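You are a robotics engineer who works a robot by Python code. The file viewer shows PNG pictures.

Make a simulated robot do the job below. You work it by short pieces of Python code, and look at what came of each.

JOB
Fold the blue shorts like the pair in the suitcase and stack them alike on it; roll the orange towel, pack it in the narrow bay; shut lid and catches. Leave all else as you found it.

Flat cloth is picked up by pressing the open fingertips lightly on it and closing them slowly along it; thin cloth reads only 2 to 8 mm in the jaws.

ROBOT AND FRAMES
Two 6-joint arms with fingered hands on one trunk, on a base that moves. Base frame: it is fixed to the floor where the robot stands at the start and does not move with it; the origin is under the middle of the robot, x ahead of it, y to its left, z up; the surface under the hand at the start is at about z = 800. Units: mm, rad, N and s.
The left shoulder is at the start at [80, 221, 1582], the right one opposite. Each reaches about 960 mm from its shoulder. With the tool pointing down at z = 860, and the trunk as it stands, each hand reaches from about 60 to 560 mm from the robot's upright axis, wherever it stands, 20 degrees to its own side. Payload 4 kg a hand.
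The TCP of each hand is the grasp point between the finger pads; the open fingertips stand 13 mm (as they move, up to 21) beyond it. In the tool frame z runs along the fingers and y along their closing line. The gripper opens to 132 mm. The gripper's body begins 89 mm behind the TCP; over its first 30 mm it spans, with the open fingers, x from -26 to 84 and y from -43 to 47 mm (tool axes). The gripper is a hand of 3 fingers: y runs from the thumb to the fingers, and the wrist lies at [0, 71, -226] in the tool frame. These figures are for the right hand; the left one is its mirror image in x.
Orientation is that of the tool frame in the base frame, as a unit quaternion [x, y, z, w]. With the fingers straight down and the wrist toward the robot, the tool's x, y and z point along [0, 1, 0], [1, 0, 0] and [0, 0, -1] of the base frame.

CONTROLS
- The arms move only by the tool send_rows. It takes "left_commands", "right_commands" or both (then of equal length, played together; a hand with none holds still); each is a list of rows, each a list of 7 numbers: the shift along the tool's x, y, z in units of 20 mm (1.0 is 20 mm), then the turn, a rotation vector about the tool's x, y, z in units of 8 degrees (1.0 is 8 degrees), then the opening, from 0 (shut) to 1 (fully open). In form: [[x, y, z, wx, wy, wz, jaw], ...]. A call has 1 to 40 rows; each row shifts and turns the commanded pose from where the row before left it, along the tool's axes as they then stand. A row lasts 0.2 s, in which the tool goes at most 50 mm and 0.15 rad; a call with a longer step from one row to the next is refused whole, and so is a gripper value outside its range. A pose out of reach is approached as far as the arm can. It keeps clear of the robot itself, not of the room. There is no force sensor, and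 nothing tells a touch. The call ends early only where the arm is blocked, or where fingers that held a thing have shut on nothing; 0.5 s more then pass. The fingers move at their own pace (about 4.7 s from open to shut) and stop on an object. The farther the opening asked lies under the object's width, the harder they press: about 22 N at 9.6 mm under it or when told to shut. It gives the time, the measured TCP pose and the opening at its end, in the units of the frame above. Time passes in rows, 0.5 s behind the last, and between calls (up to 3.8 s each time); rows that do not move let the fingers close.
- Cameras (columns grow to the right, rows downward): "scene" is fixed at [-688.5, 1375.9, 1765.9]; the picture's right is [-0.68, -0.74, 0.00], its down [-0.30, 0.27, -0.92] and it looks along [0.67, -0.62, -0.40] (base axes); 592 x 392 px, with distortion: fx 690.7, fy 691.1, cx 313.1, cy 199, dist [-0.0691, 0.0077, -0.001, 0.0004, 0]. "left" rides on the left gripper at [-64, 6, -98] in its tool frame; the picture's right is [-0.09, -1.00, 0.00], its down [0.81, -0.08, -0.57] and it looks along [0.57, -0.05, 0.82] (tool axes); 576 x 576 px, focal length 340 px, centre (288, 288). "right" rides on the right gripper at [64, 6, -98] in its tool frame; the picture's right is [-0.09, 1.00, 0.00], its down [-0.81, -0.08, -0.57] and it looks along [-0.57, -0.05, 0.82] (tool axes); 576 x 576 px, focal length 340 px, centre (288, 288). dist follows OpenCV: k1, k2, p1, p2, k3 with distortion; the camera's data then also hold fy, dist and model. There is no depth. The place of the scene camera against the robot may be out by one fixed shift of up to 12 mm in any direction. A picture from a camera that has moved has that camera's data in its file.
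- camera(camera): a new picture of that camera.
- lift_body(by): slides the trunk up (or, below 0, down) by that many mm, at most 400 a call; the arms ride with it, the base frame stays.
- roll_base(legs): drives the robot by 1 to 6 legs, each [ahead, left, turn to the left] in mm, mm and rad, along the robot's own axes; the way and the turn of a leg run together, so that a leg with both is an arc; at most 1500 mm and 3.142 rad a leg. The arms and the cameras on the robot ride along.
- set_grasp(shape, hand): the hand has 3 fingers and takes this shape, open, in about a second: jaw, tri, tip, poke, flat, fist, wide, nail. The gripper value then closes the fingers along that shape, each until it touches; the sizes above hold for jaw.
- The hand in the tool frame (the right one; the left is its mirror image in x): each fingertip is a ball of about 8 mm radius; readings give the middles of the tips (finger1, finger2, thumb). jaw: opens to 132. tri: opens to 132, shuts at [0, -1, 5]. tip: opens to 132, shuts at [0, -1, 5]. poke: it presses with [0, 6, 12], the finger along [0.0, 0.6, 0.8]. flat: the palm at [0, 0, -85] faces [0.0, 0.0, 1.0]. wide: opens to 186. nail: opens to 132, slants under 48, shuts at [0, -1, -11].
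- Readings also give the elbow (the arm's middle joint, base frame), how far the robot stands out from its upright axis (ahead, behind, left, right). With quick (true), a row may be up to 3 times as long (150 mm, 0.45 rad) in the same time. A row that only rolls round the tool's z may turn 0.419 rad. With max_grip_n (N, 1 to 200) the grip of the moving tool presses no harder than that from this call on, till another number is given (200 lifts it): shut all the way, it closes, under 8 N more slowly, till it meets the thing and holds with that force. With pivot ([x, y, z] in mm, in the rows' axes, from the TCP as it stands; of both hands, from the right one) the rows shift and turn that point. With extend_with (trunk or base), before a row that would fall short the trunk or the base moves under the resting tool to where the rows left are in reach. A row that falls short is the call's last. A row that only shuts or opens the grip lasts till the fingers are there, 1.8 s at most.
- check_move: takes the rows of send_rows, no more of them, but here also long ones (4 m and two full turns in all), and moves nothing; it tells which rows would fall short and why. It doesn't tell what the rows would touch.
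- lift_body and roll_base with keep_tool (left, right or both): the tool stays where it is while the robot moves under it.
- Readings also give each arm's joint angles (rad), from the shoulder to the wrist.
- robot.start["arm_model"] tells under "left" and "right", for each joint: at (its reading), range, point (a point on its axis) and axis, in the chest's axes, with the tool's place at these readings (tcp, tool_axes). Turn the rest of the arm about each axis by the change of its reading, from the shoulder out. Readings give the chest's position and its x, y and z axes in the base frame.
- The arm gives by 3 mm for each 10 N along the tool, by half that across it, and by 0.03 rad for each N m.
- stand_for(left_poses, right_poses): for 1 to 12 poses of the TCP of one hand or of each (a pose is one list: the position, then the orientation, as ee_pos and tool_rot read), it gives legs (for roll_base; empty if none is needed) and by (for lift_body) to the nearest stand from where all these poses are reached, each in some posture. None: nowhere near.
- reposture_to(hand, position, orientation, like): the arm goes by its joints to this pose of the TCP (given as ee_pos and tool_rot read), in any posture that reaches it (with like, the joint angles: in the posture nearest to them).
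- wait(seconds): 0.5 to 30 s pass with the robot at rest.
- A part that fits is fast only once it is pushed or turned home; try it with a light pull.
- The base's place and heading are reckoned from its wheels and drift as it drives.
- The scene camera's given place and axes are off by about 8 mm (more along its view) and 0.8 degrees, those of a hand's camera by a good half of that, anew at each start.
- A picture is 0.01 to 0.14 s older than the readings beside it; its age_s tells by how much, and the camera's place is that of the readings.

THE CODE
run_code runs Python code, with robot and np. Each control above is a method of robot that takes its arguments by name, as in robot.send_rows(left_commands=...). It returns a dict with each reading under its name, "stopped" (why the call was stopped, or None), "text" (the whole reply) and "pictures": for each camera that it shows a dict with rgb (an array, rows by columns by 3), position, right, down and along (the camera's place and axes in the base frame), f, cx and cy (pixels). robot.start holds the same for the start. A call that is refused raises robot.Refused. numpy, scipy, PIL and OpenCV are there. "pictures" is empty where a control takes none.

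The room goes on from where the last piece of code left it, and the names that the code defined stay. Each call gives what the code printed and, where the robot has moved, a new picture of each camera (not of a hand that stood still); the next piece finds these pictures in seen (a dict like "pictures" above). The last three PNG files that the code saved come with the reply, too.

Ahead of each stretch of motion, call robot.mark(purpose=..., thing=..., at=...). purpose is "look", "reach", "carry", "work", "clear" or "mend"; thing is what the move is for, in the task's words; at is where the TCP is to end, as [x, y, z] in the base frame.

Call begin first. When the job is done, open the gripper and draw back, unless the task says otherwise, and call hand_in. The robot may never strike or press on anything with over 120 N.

Request:
begin()

```text
The code runs in /workdir/runs/start0.
time: 0.0
left_ee_pos: [606.8, 96.3, 983.2]
left_tool_rot: [0.707, 0.707, 0.0, 0.0]
left_opening: 132.0
left_shape: jaw
left_fingertips: [[-11.6, 74.2, 4.7], [12.0, 74.1, 5.0], [-0.1, -75.0, 4.4]]
left_joint angles: [-0.206, 0.759, 0.0, 0.55, 0.143, -1.99, 0.216]
left_elbow: [359.0, 162.0, 1336.0]
right_ee_pos: [536.5, -315.2, 921.2]
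right_tool_rot: [0.707, 0.707, 0.0, 0.0]
right_opening: 132.0
right_shape: jaw
right_fingertips: [[12.8, 73.9, 5.4], [-12.0, 74.1, 5.0], [0.0, -75.4, 4.2]]
right_joint angles: [0.178, 0.487, 0.0, 0.84, -0.126, -2.011, -0.19]
right_elbow: [286.0, -258.0, 1269.0]
trunk travel left (down, up): [-835.0, 5.0]
robot x, y, heading: [2.3, -1.1, 0.001]
stands out: [740.0, 290.0, 300.0, 360.0]
chest position: [5.4, -0.9, 1582.3]
chest axes: [[1.0, 0.0, -0.0034], [0.0, 1.0, 0.0006], [0.0034, -0.0006, 1.0]]
at 0 s; pictures: scene, right, left
```

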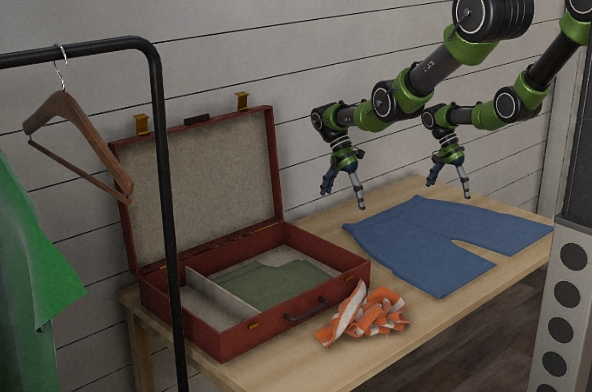

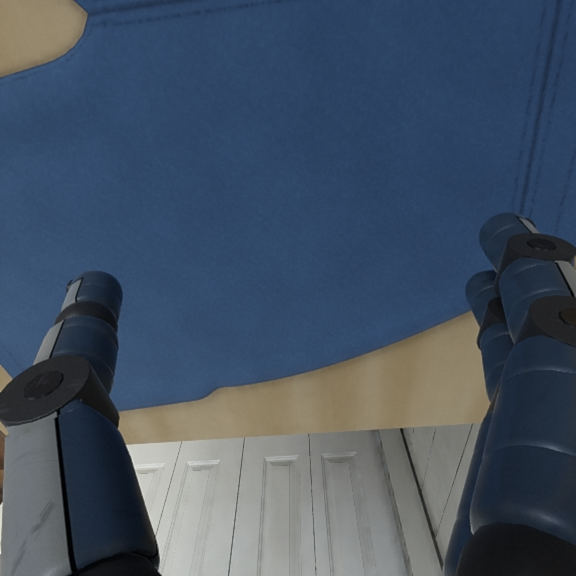

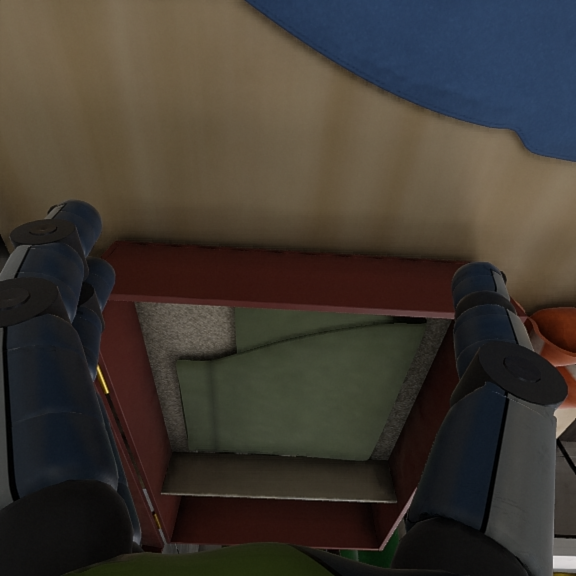

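```python
import numpy as np, cv2, json
from PIL import Image
st=robot.start
print(st.keys())
for k,p in st['pictures'].items():
    print(k,{a:(b if a!='rgb' else b.shape) for a,b in p.items()})
print(st['arm_model'])
im=st['pictures']['scene']['rgb']
Image.fromarray(im).resize((592*3,392*3),Image.LANCZOS).save('s_full.png')
Image.fromarray(im[80:380,90:420]).resize((330*5,300*5),Image.LANCZOS).save('s_case.png')
Image.fromarray(im[160:360,300:580]).resize((280*5,200*5),Image.LANCZOS).save('s_shorts.png')
```

```text
dict_keys(['stopped', 'text', 'time', 'left_ee_pos', 'left_tool_rot', 'left_opening', 'left_shape', 'left_fingertips', 'left_joint angles', 'left_elbow', 'right_ee_pos', 'right_tool_rot', 'right_opening', 'right_shape', 'right_fingertips', 'right_joint angles', 'right_elbow', 'trunk travel left (down, up)', 'robot x, y, heading', 'stands out', 'chest position', 'chest axes', 'pictures', 'arm_model'])
scene {'position': array([-688.5, 1375.9, 1765.9]), 'right': array([-0.6768, -0.7362,  0.    ]), 'down': array([-0.296 ,  0.2722, -0.9156]), 'along': array([ 0.674 , -0.6197, -0.4021]), 'f': 690.7, 'cx': 313.1, 'cy': 199.0, 'fy': 691.1, 'dist': array([-0.0691,  0.0077, -0.001 ,  0.0004,  0.    ]), 'model': 'radial', 'age_s': 0.046, 'rgb': (392, 592, 3)}
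right {'position': array([ 542.1, -251. , 1019.5]), 'right': array([ 9.956e-01, -9.310e-02, -7.000e-04]), 'down': array([-0.0757, -0.8143,  0.5755]), 'along': array([-0.0541, -0.573 , -0.8178]), 'f': 340.1, 'cx': 288.0, 'cy': 288.0, 'age_s': 0.032, 'rgb': (576, 576, 3)}
left {'position': array([ 613.2,   32.9, 1082.2]), 'right': array([-9.959e-01, -9.130e-02,  5.000e-04]), 'down': array([-0.0746,  0.8156,  0.5739]), 'along': array([-0.0528,  0.5715, -0.8189]), 'f': 340.1, 'cx': 288.0, 'cy': 288.0, 'age_s': 0.046, 'rgb': (576, 576, 3)}
{'left': {'at': [-0.20577, 0.75852, 0.0, 0.55013, 0.14382, -1.9888, 0.2166], 'range': [[-1.8675, 1.8675], [-1.15192, 2.16421], [0.0, 0.0], [0.03491, 2.56563], [-2.86234, 2.86234], [-2.00713, 2.00713], [-3.00197, 3.00197]], 'point': [[74.3, 221.8, 103.9], [74.6, 221.8, 0.3], [150.7, 205.9, -81.1], [354.9, 163.3, -244.8], [449.0, 143.7, -309.5], [669.1, 97.7, -369.0], [624.5, 97.7, -422.9]], 'axis': [[-0.0034, 0.0006, 1.0], [-0.2043, -0.9789, -0.0001], [0.0, 0.0, 0.0], [-0.2043, -0.9789, -0.0001], [-0.9464, 0.1975, 0.2557], [-0.1664, -0.9763, 0.1384], [0.6373, 0.0006, 0.7706]], 'slides': [False, False, False, False, False, False, False], 'tcp': [600.0, 97.4, -595.1], 'tool_axes': [[0.0008, 1.0, -0.0015], [1.0, -0.0008, 0.0071], [0.0071, -0.0015, -1.0]]}, 'right': {'at': [0.17733, 0.48695, 0.0, 0.83933, -0.12514, -2.00992, -0.19042], 'range': [[-1.8675, 1.8675], [-1.15192, 2.16421], [0.0, 0.0], [0.03491, 2.56563], [-2.86234, 2.86234], [-2.00713, 2.00713], [-3.00197, 3.00197]], 'point': [[74.3, -219.8, 104.1], [74.6, -219.9, 0.5], [126.8, -229.2, -98.7], [281.4, -256.9, -312.4], [377.1, -274.1, -375.4], [599.4, -313.9, -431.0], [554.8, -314.0, -484.9]], 'axis': [[0.0034, -0.0006, -1.0], [-0.1764, -0.9843, 0.0], [0.0, 0.0, 0.0], [-0.1764, -0.9843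, 0.0], [0.9558, -0.1713, -0.2389], [-0.1457, -0.9819, 0.1212], [-0.6374, -0.0005, -0.7705]], 'slides': [False, False, False, False, False, False, False], 'tcp': [530.3, -314.0, -657.1], 'tool_axes': [[-0.0002, 1.0, -0.0005], [1.0, 0.0002, 0.007], [0.007, -0.0005, -1.0]]}}
at 0 s; pictures: s_full.png, s_case.png, s_shorts.png
```

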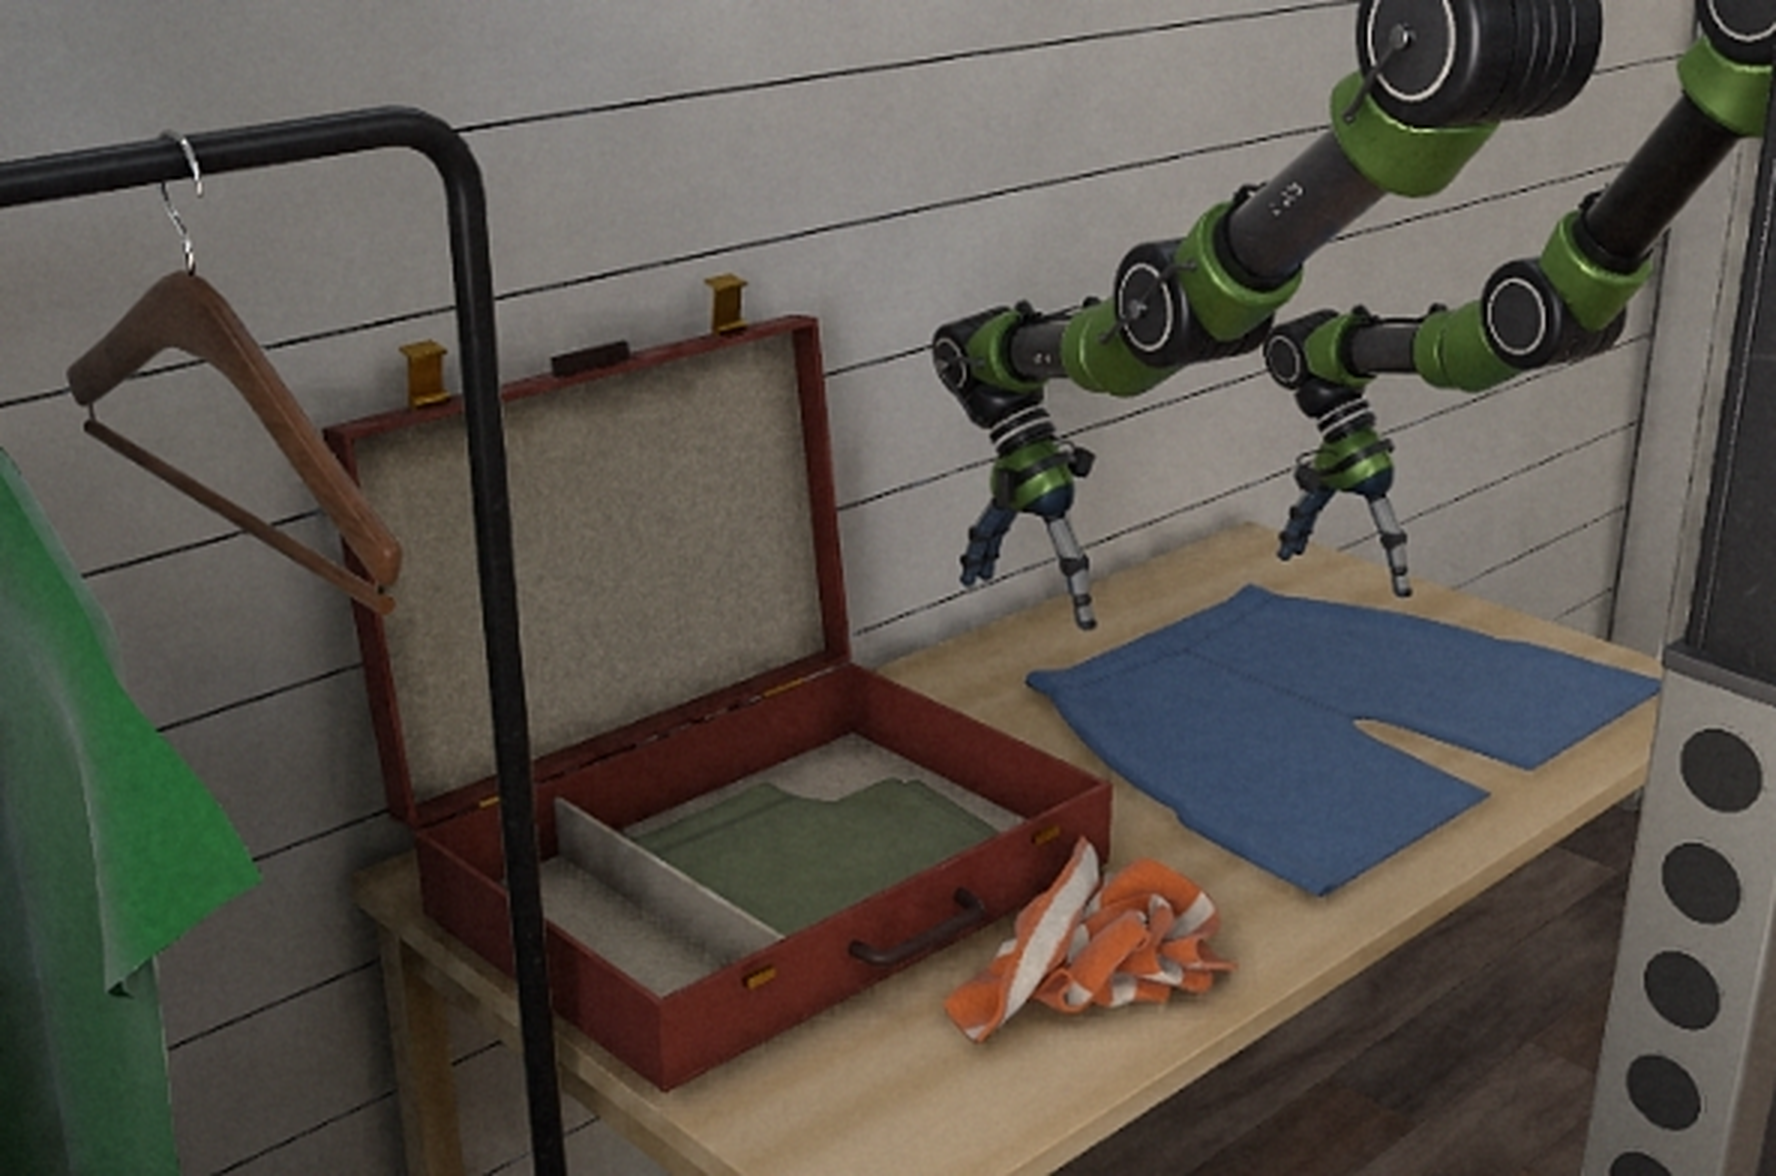

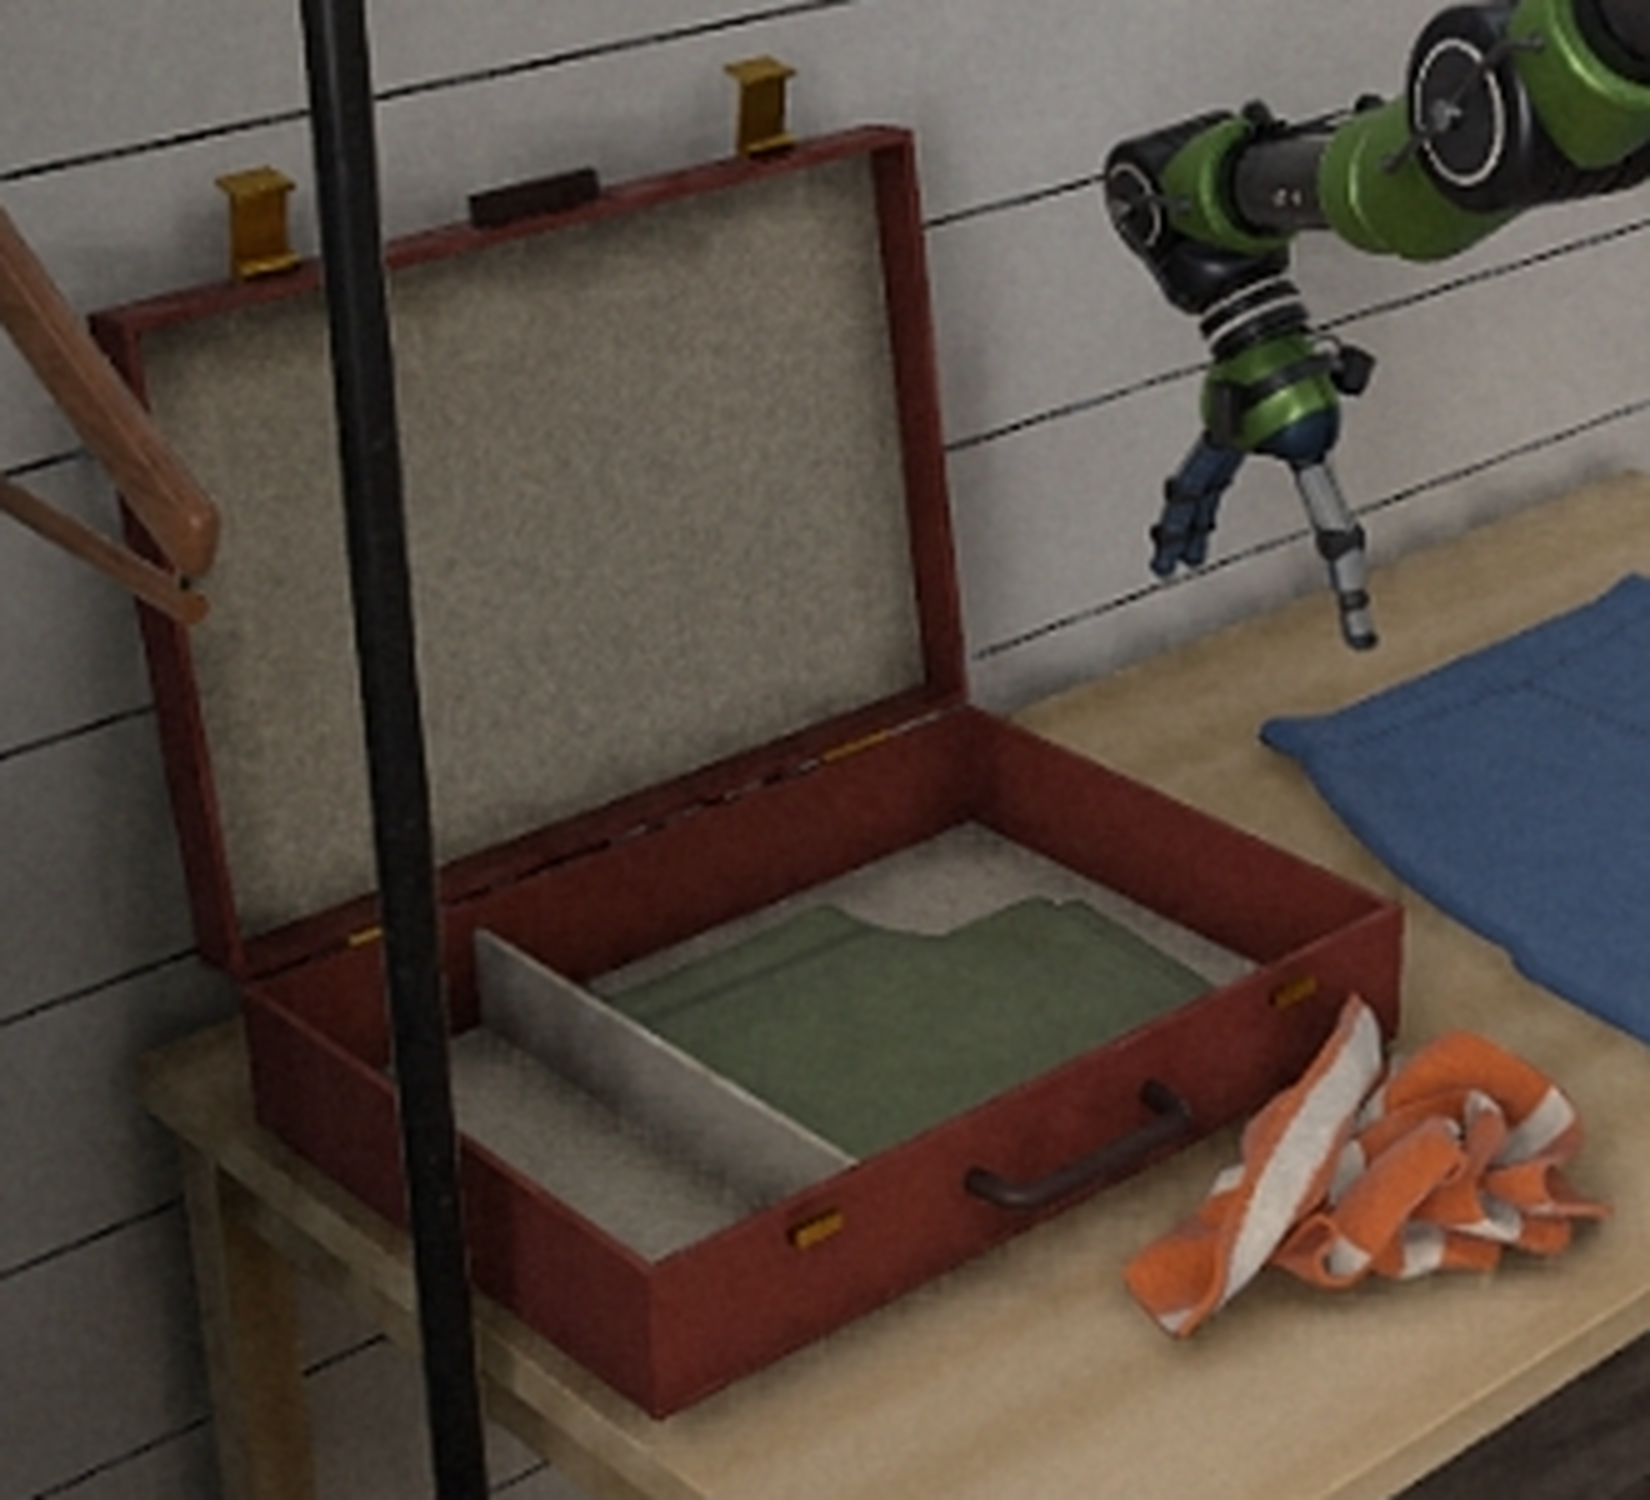

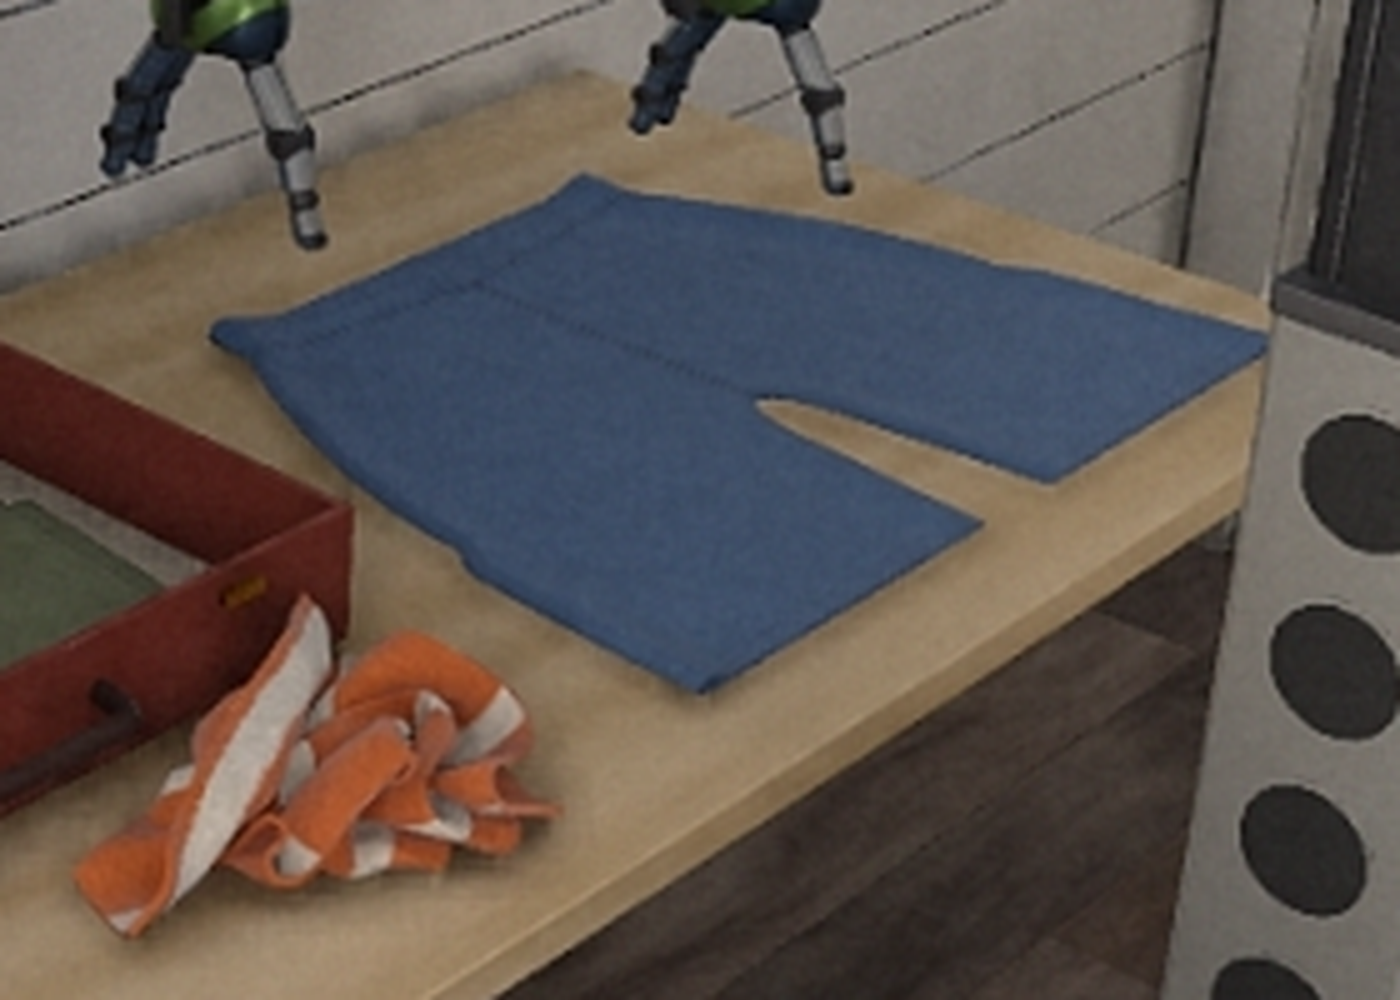

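```python
from scipy.spatial.transform import Rotation as Rot
def Kd(p):
    K=np.array([[p['f'],0,p['cx']],[0,p.get('fy',p['f']),p['cy']],[0,0,1.]])
    d=np.array(p.get('dist',np.zeros(5)),float)
    return K,d
def Rc(p):
    return np.array([p['right'],p['down'],p['along']],float)
def ray(p,u,v):
    K,d=Kd(p)
    n=cv2.undistortPoints(np.array([[[u,v]]],float),K,d)[0,0]
    r=Rc(p).T@np.array([n[0],n[1],1.])
    return np.array(p['position'],float),r/np.linalg.norm(r)
def onz(p,u,v,z=800):
    o,r=ray(p,u,v); return o+r*(z-o[2])/r[2]
def onplane(p,u,v,pt,n):
    o,r=ray(p,u,v); n=np.array(n,float); return o+r*((np.array(pt)-o)@n)/(r@n)
def proj(p,P):
    P=np.atleast_2d(np.array(P,float)); K,d=Kd(p)
    c=(P-p['position'])@Rc(p).T
    x=c[:,0]/c[:,2]; y=c[:,1]/c[:,2]; r2=x*x+y*y
    k=1+d[0]*r2+d[1]*r2*r2+d[4]*r2**3
    xd=x*k+2*d[2]*x*y+d[3]*(r2+2*x*x); yd=y*k+d[2]*(r2+2*y*y)+2*d[3]*x*y
    uv=np.c_[K[0,0]*xd+K[0,2],K[1,1]*yd+K[1,2]]
    uv[c[:,2]<=1]=-1e4
    return uv
def tri(obs):
    A=np.zeros((3,3));b=np.zeros(3);L=[]
    for p,u,v in obs:
        o,r=ray(p,u,v);M=np.eye(3)-np.outer(r,r);A+=M;b+=M@o;L.append((o,M))
    X=np.linalg.solve(A,b)
    return X,[round(float(np.linalg.norm(M@(X-o))),1) for o,M in L]
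def top(p,z=800,xr=(150,950),yr=(-650,800),s=1.0,name=None,grid=50):
    # picture: up = +x, left = +y
    xs=np.arange(xr[1],xr[0],-1/s); ys=np.arange(yr[1],yr[0],-1/s)
    Y,X=np.meshgrid(ys,xs)
    uv=proj(p,np.c_[X.ravel(),Y.ravel(),np.full(X.size,z)])
    im=cv2.remap(p['rgb'],uv[:,0].reshape(X.shape).astype(np.float32),uv[:,1].reshape(X.shape).astype(np.float32),cv2.INTER_CUBIC)
    im=np.clip(im.astype(float)*1.35,0,255).astype(np.uint8)
    if grid:
        ov=im.copy()
        for x in range(int(np.ceil(xr[0]/grid)*grid),xr[1]+1,grid):
            r=int(round((xr[1]-x)*s)); cv2.line(ov,(0,r),(im.shape[1],r),(255,255,255),1)
        for y in range(int(np.ceil(yr[0]/grid)*grid),yr[1]+1,grid):
            c=int(round((yr[1]-y)*s)); cv2.line(ov,(c,0),(c,im.shape[0]),(255,255,255),1)
        im=cv2.addWeighted(im,0.78,ov,0.22,0)
        for x in range(int(np.ceil(xr[0]/grid)*grid),xr[1]+1,grid):
            r=int(round((xr[1]-x)*s)); cv2.putText(im,str(x),(2,r+4),cv2.FONT_HERSHEY_SIMPLEX,0.45,(255,255,0),1,cv2.LINE_AA)
        for y in range(int(np.ceil(yr[0]/grid)*grid),yr[1]+1,grid):
            c=int(round((yr[1]-y)*s)); cv2.putText(im,str(y),(c-16,14),cv2.FONT_HERSHEY_SIMPLEX,0.42,(255,255,0),1,cv2.LINE_AA)
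    if name: Image.fromarray(im).save(name)
    return im
def crop(p,box,s,name,gain=1.3,ticks=True):
    u0,v0,u1,v1=box
    im=np.array(Image.fromarray(p['rgb'][v0:v1,u0:u1]).resize(((u1-u0)*s,(v1-v0)*s),Image.LANCZOS))
    im=np.clip(im.astype(float)*gain,0,255).astype(np.uint8)
    if ticks:
        stp=10 if s>=5 else (20 if s>=3 else 50)
        for u in range((u0//stp+1)*stp,u1,stp):
            c=int((u-u0+.5)*s); cv2.line(im,(c,0),(c,8),(255,255,0),1); cv2.putText(im,str(u),(c-13,22),cv2.FONT_HERSHEY_SIMPLEX,0.4,(255,255,0),1,cv2.LINE_AA)
        for v in range((v0//stp+1)*stp,v1,stp):
            r=int((v-v0+.5)*s); cv2.line(im,(0,r),(8,r),(255,255,0),1); cv2.putText(im,str(v),(10,r+4),cv2.FONT_HERSHEY_SIMPLEX,0.4,(255,255,0),1,cv2.LINE_AA)
    if name: Image.fromarray(im).save(name)
    return im
P0=st['pictures']; S0=P0['scene']; L0=P0['left']; R0=P0['right']
top(S0,800,name='t_scene.png',s=1.2)
top(L0,808,xr=(250,900),yr=(-100,800),s=1.6,name='t_left.png')
top(R0,800,xr=(200,800),yr=(-750,-150),s=1.8,name='t_right.png')
```

```text
at 0 s; pictures: t_scene.png, t_left.png, t_right.png
```

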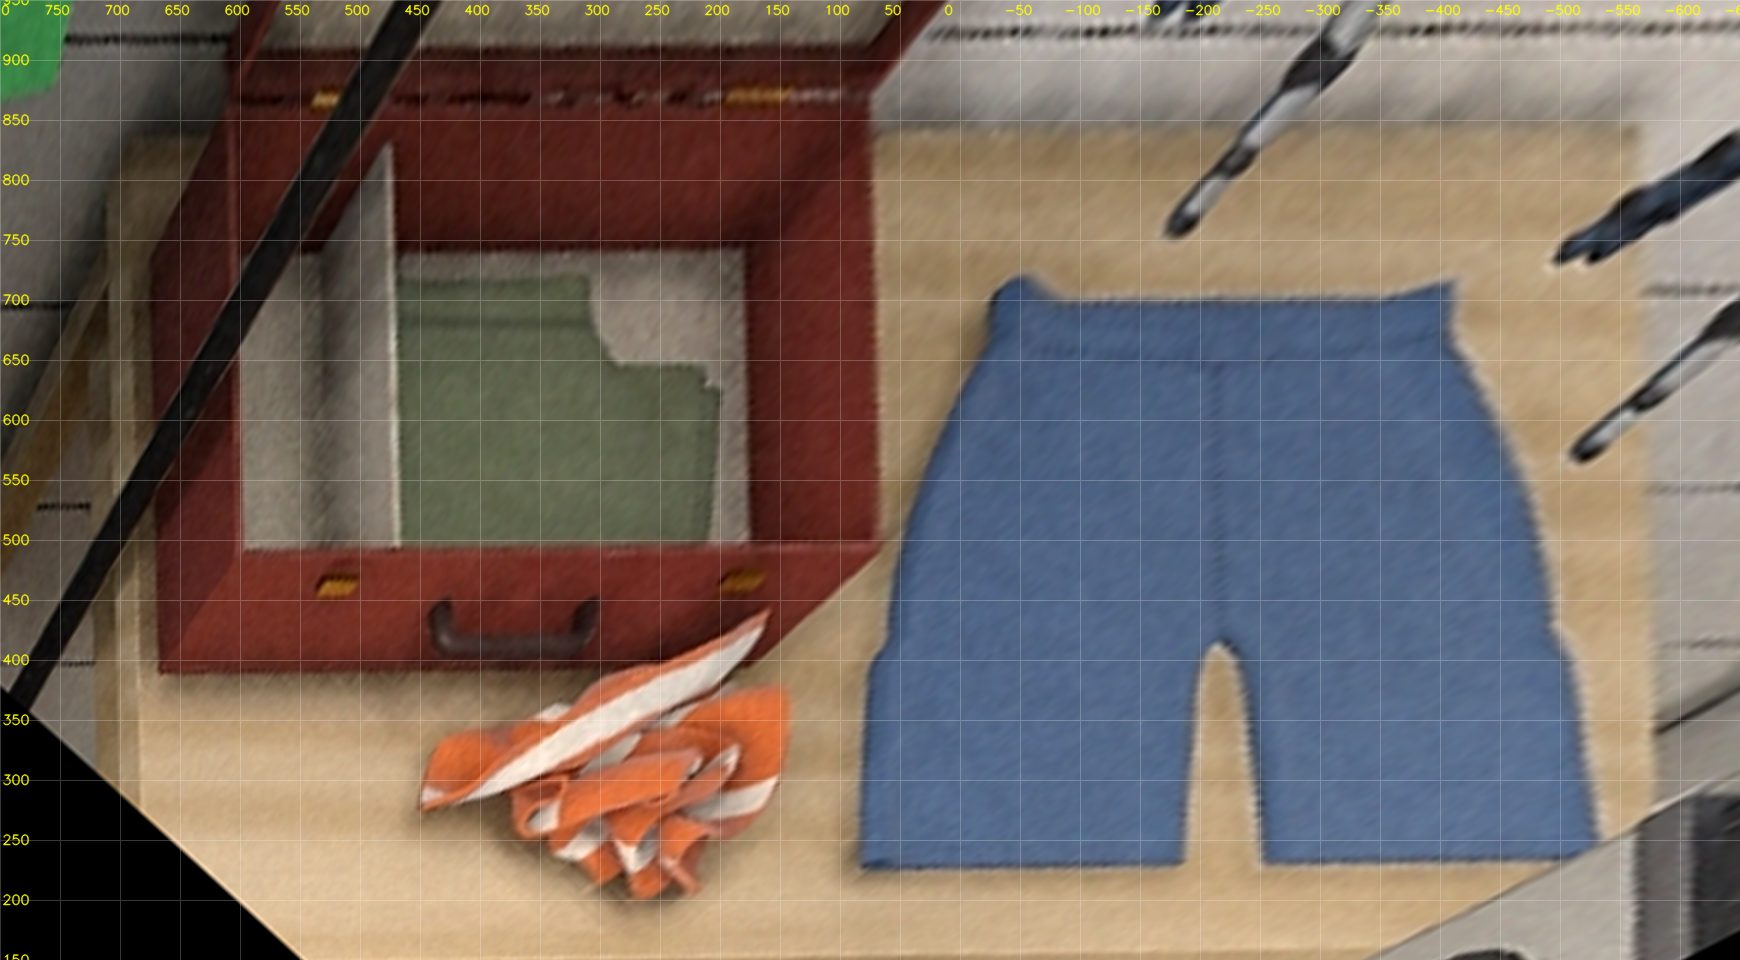

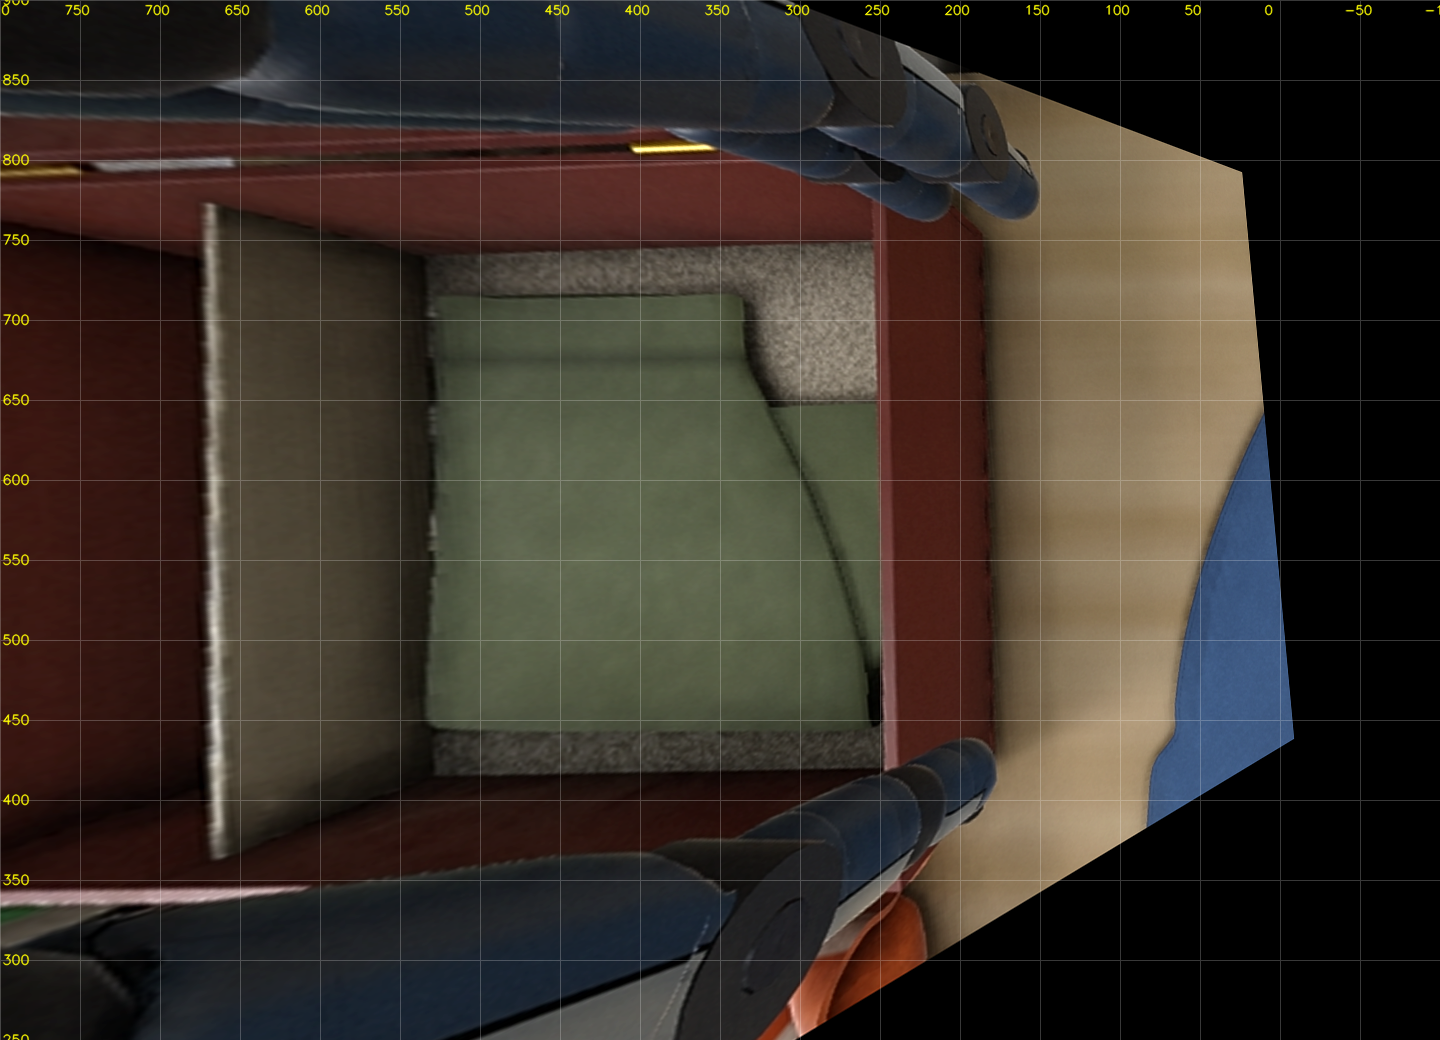

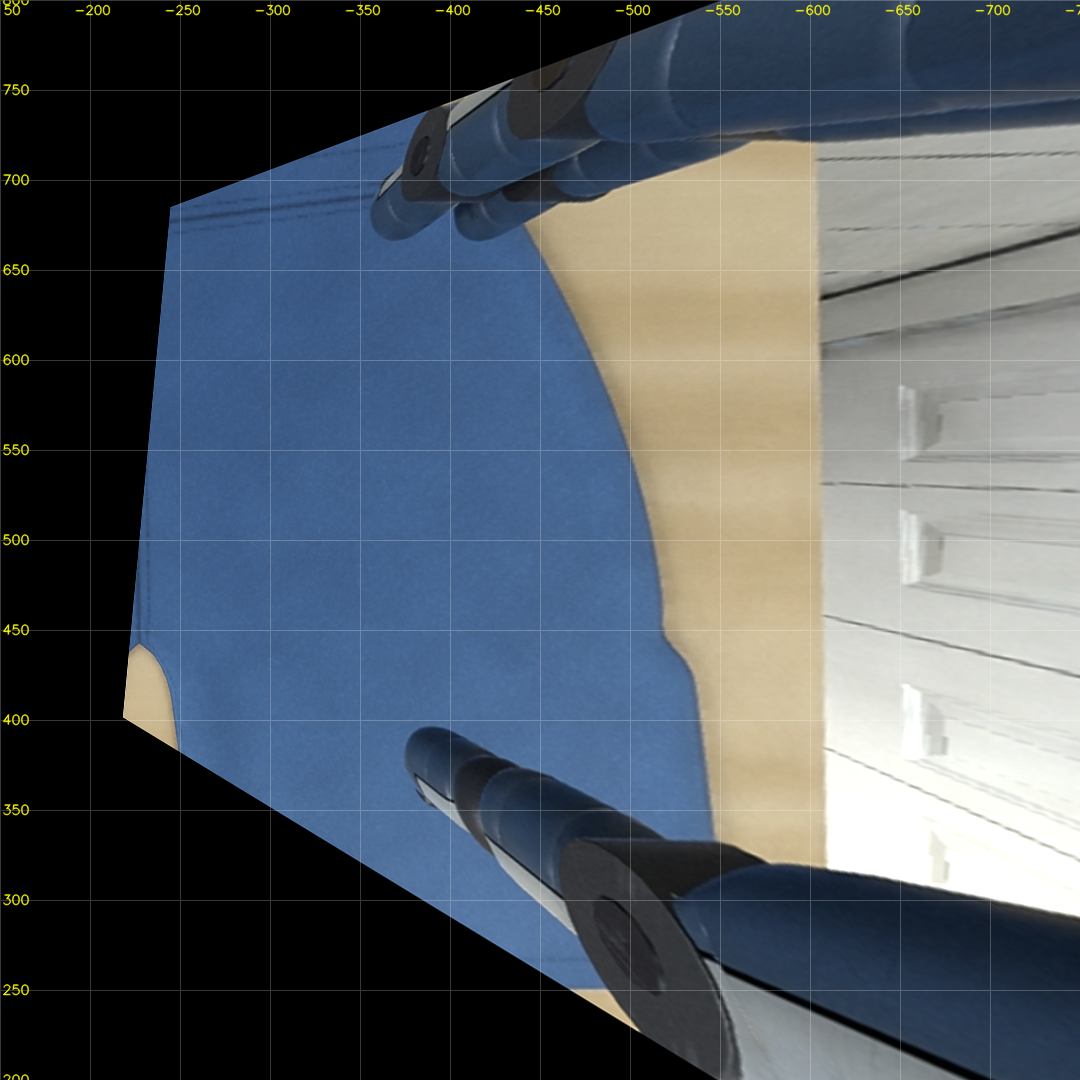

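```python
def pose(r,h):
    return np.array(r[h+'_ee_pos'],float),Rot.from_quat(r[h+'_tool_rot']).as_matrix()
def tips(r,h):
    p,R=pose(r,h); return p+np.array(r[h+'_fingertips'])@R.T
for h in('left','right'):
    print(h,tips(st,h).round(1),proj(S0,tips(st,h)).round(1),proj(P0[h],tips(st,h)).round(1))
crop(S0,(305,150,485,240),9,'a.png',gain=1.5)
crop(L0,(0,0,576,576),3,'b.png',gain=1.6)
crop(S0,(110,205,390,375),6,'c.png',gain=1.6)
```

```text
left [[681.   84.7 978.5]
 [680.9 108.3 978.2]
 [531.8  96.2 978.8]] [[321.1 186.8]
 [315.3 189. ]
 [354.6 203. ]] [[ 66.4 219.6]
 [ 85.2 279.2]
 [492.5 283.5]]
right [[ 610.4 -302.4  915.8]
 [ 610.6 -327.2  916.2]
 [ 461.1 -315.2  917. ]] [[422.  179.7]
 [426.8 177.7]
 [461.7 191.5]] [[512.1 217.3]
 [494.  280.9]
 [ 85.  286.4]]
at 0 s; pictures: a.png, b.png, c.png
```

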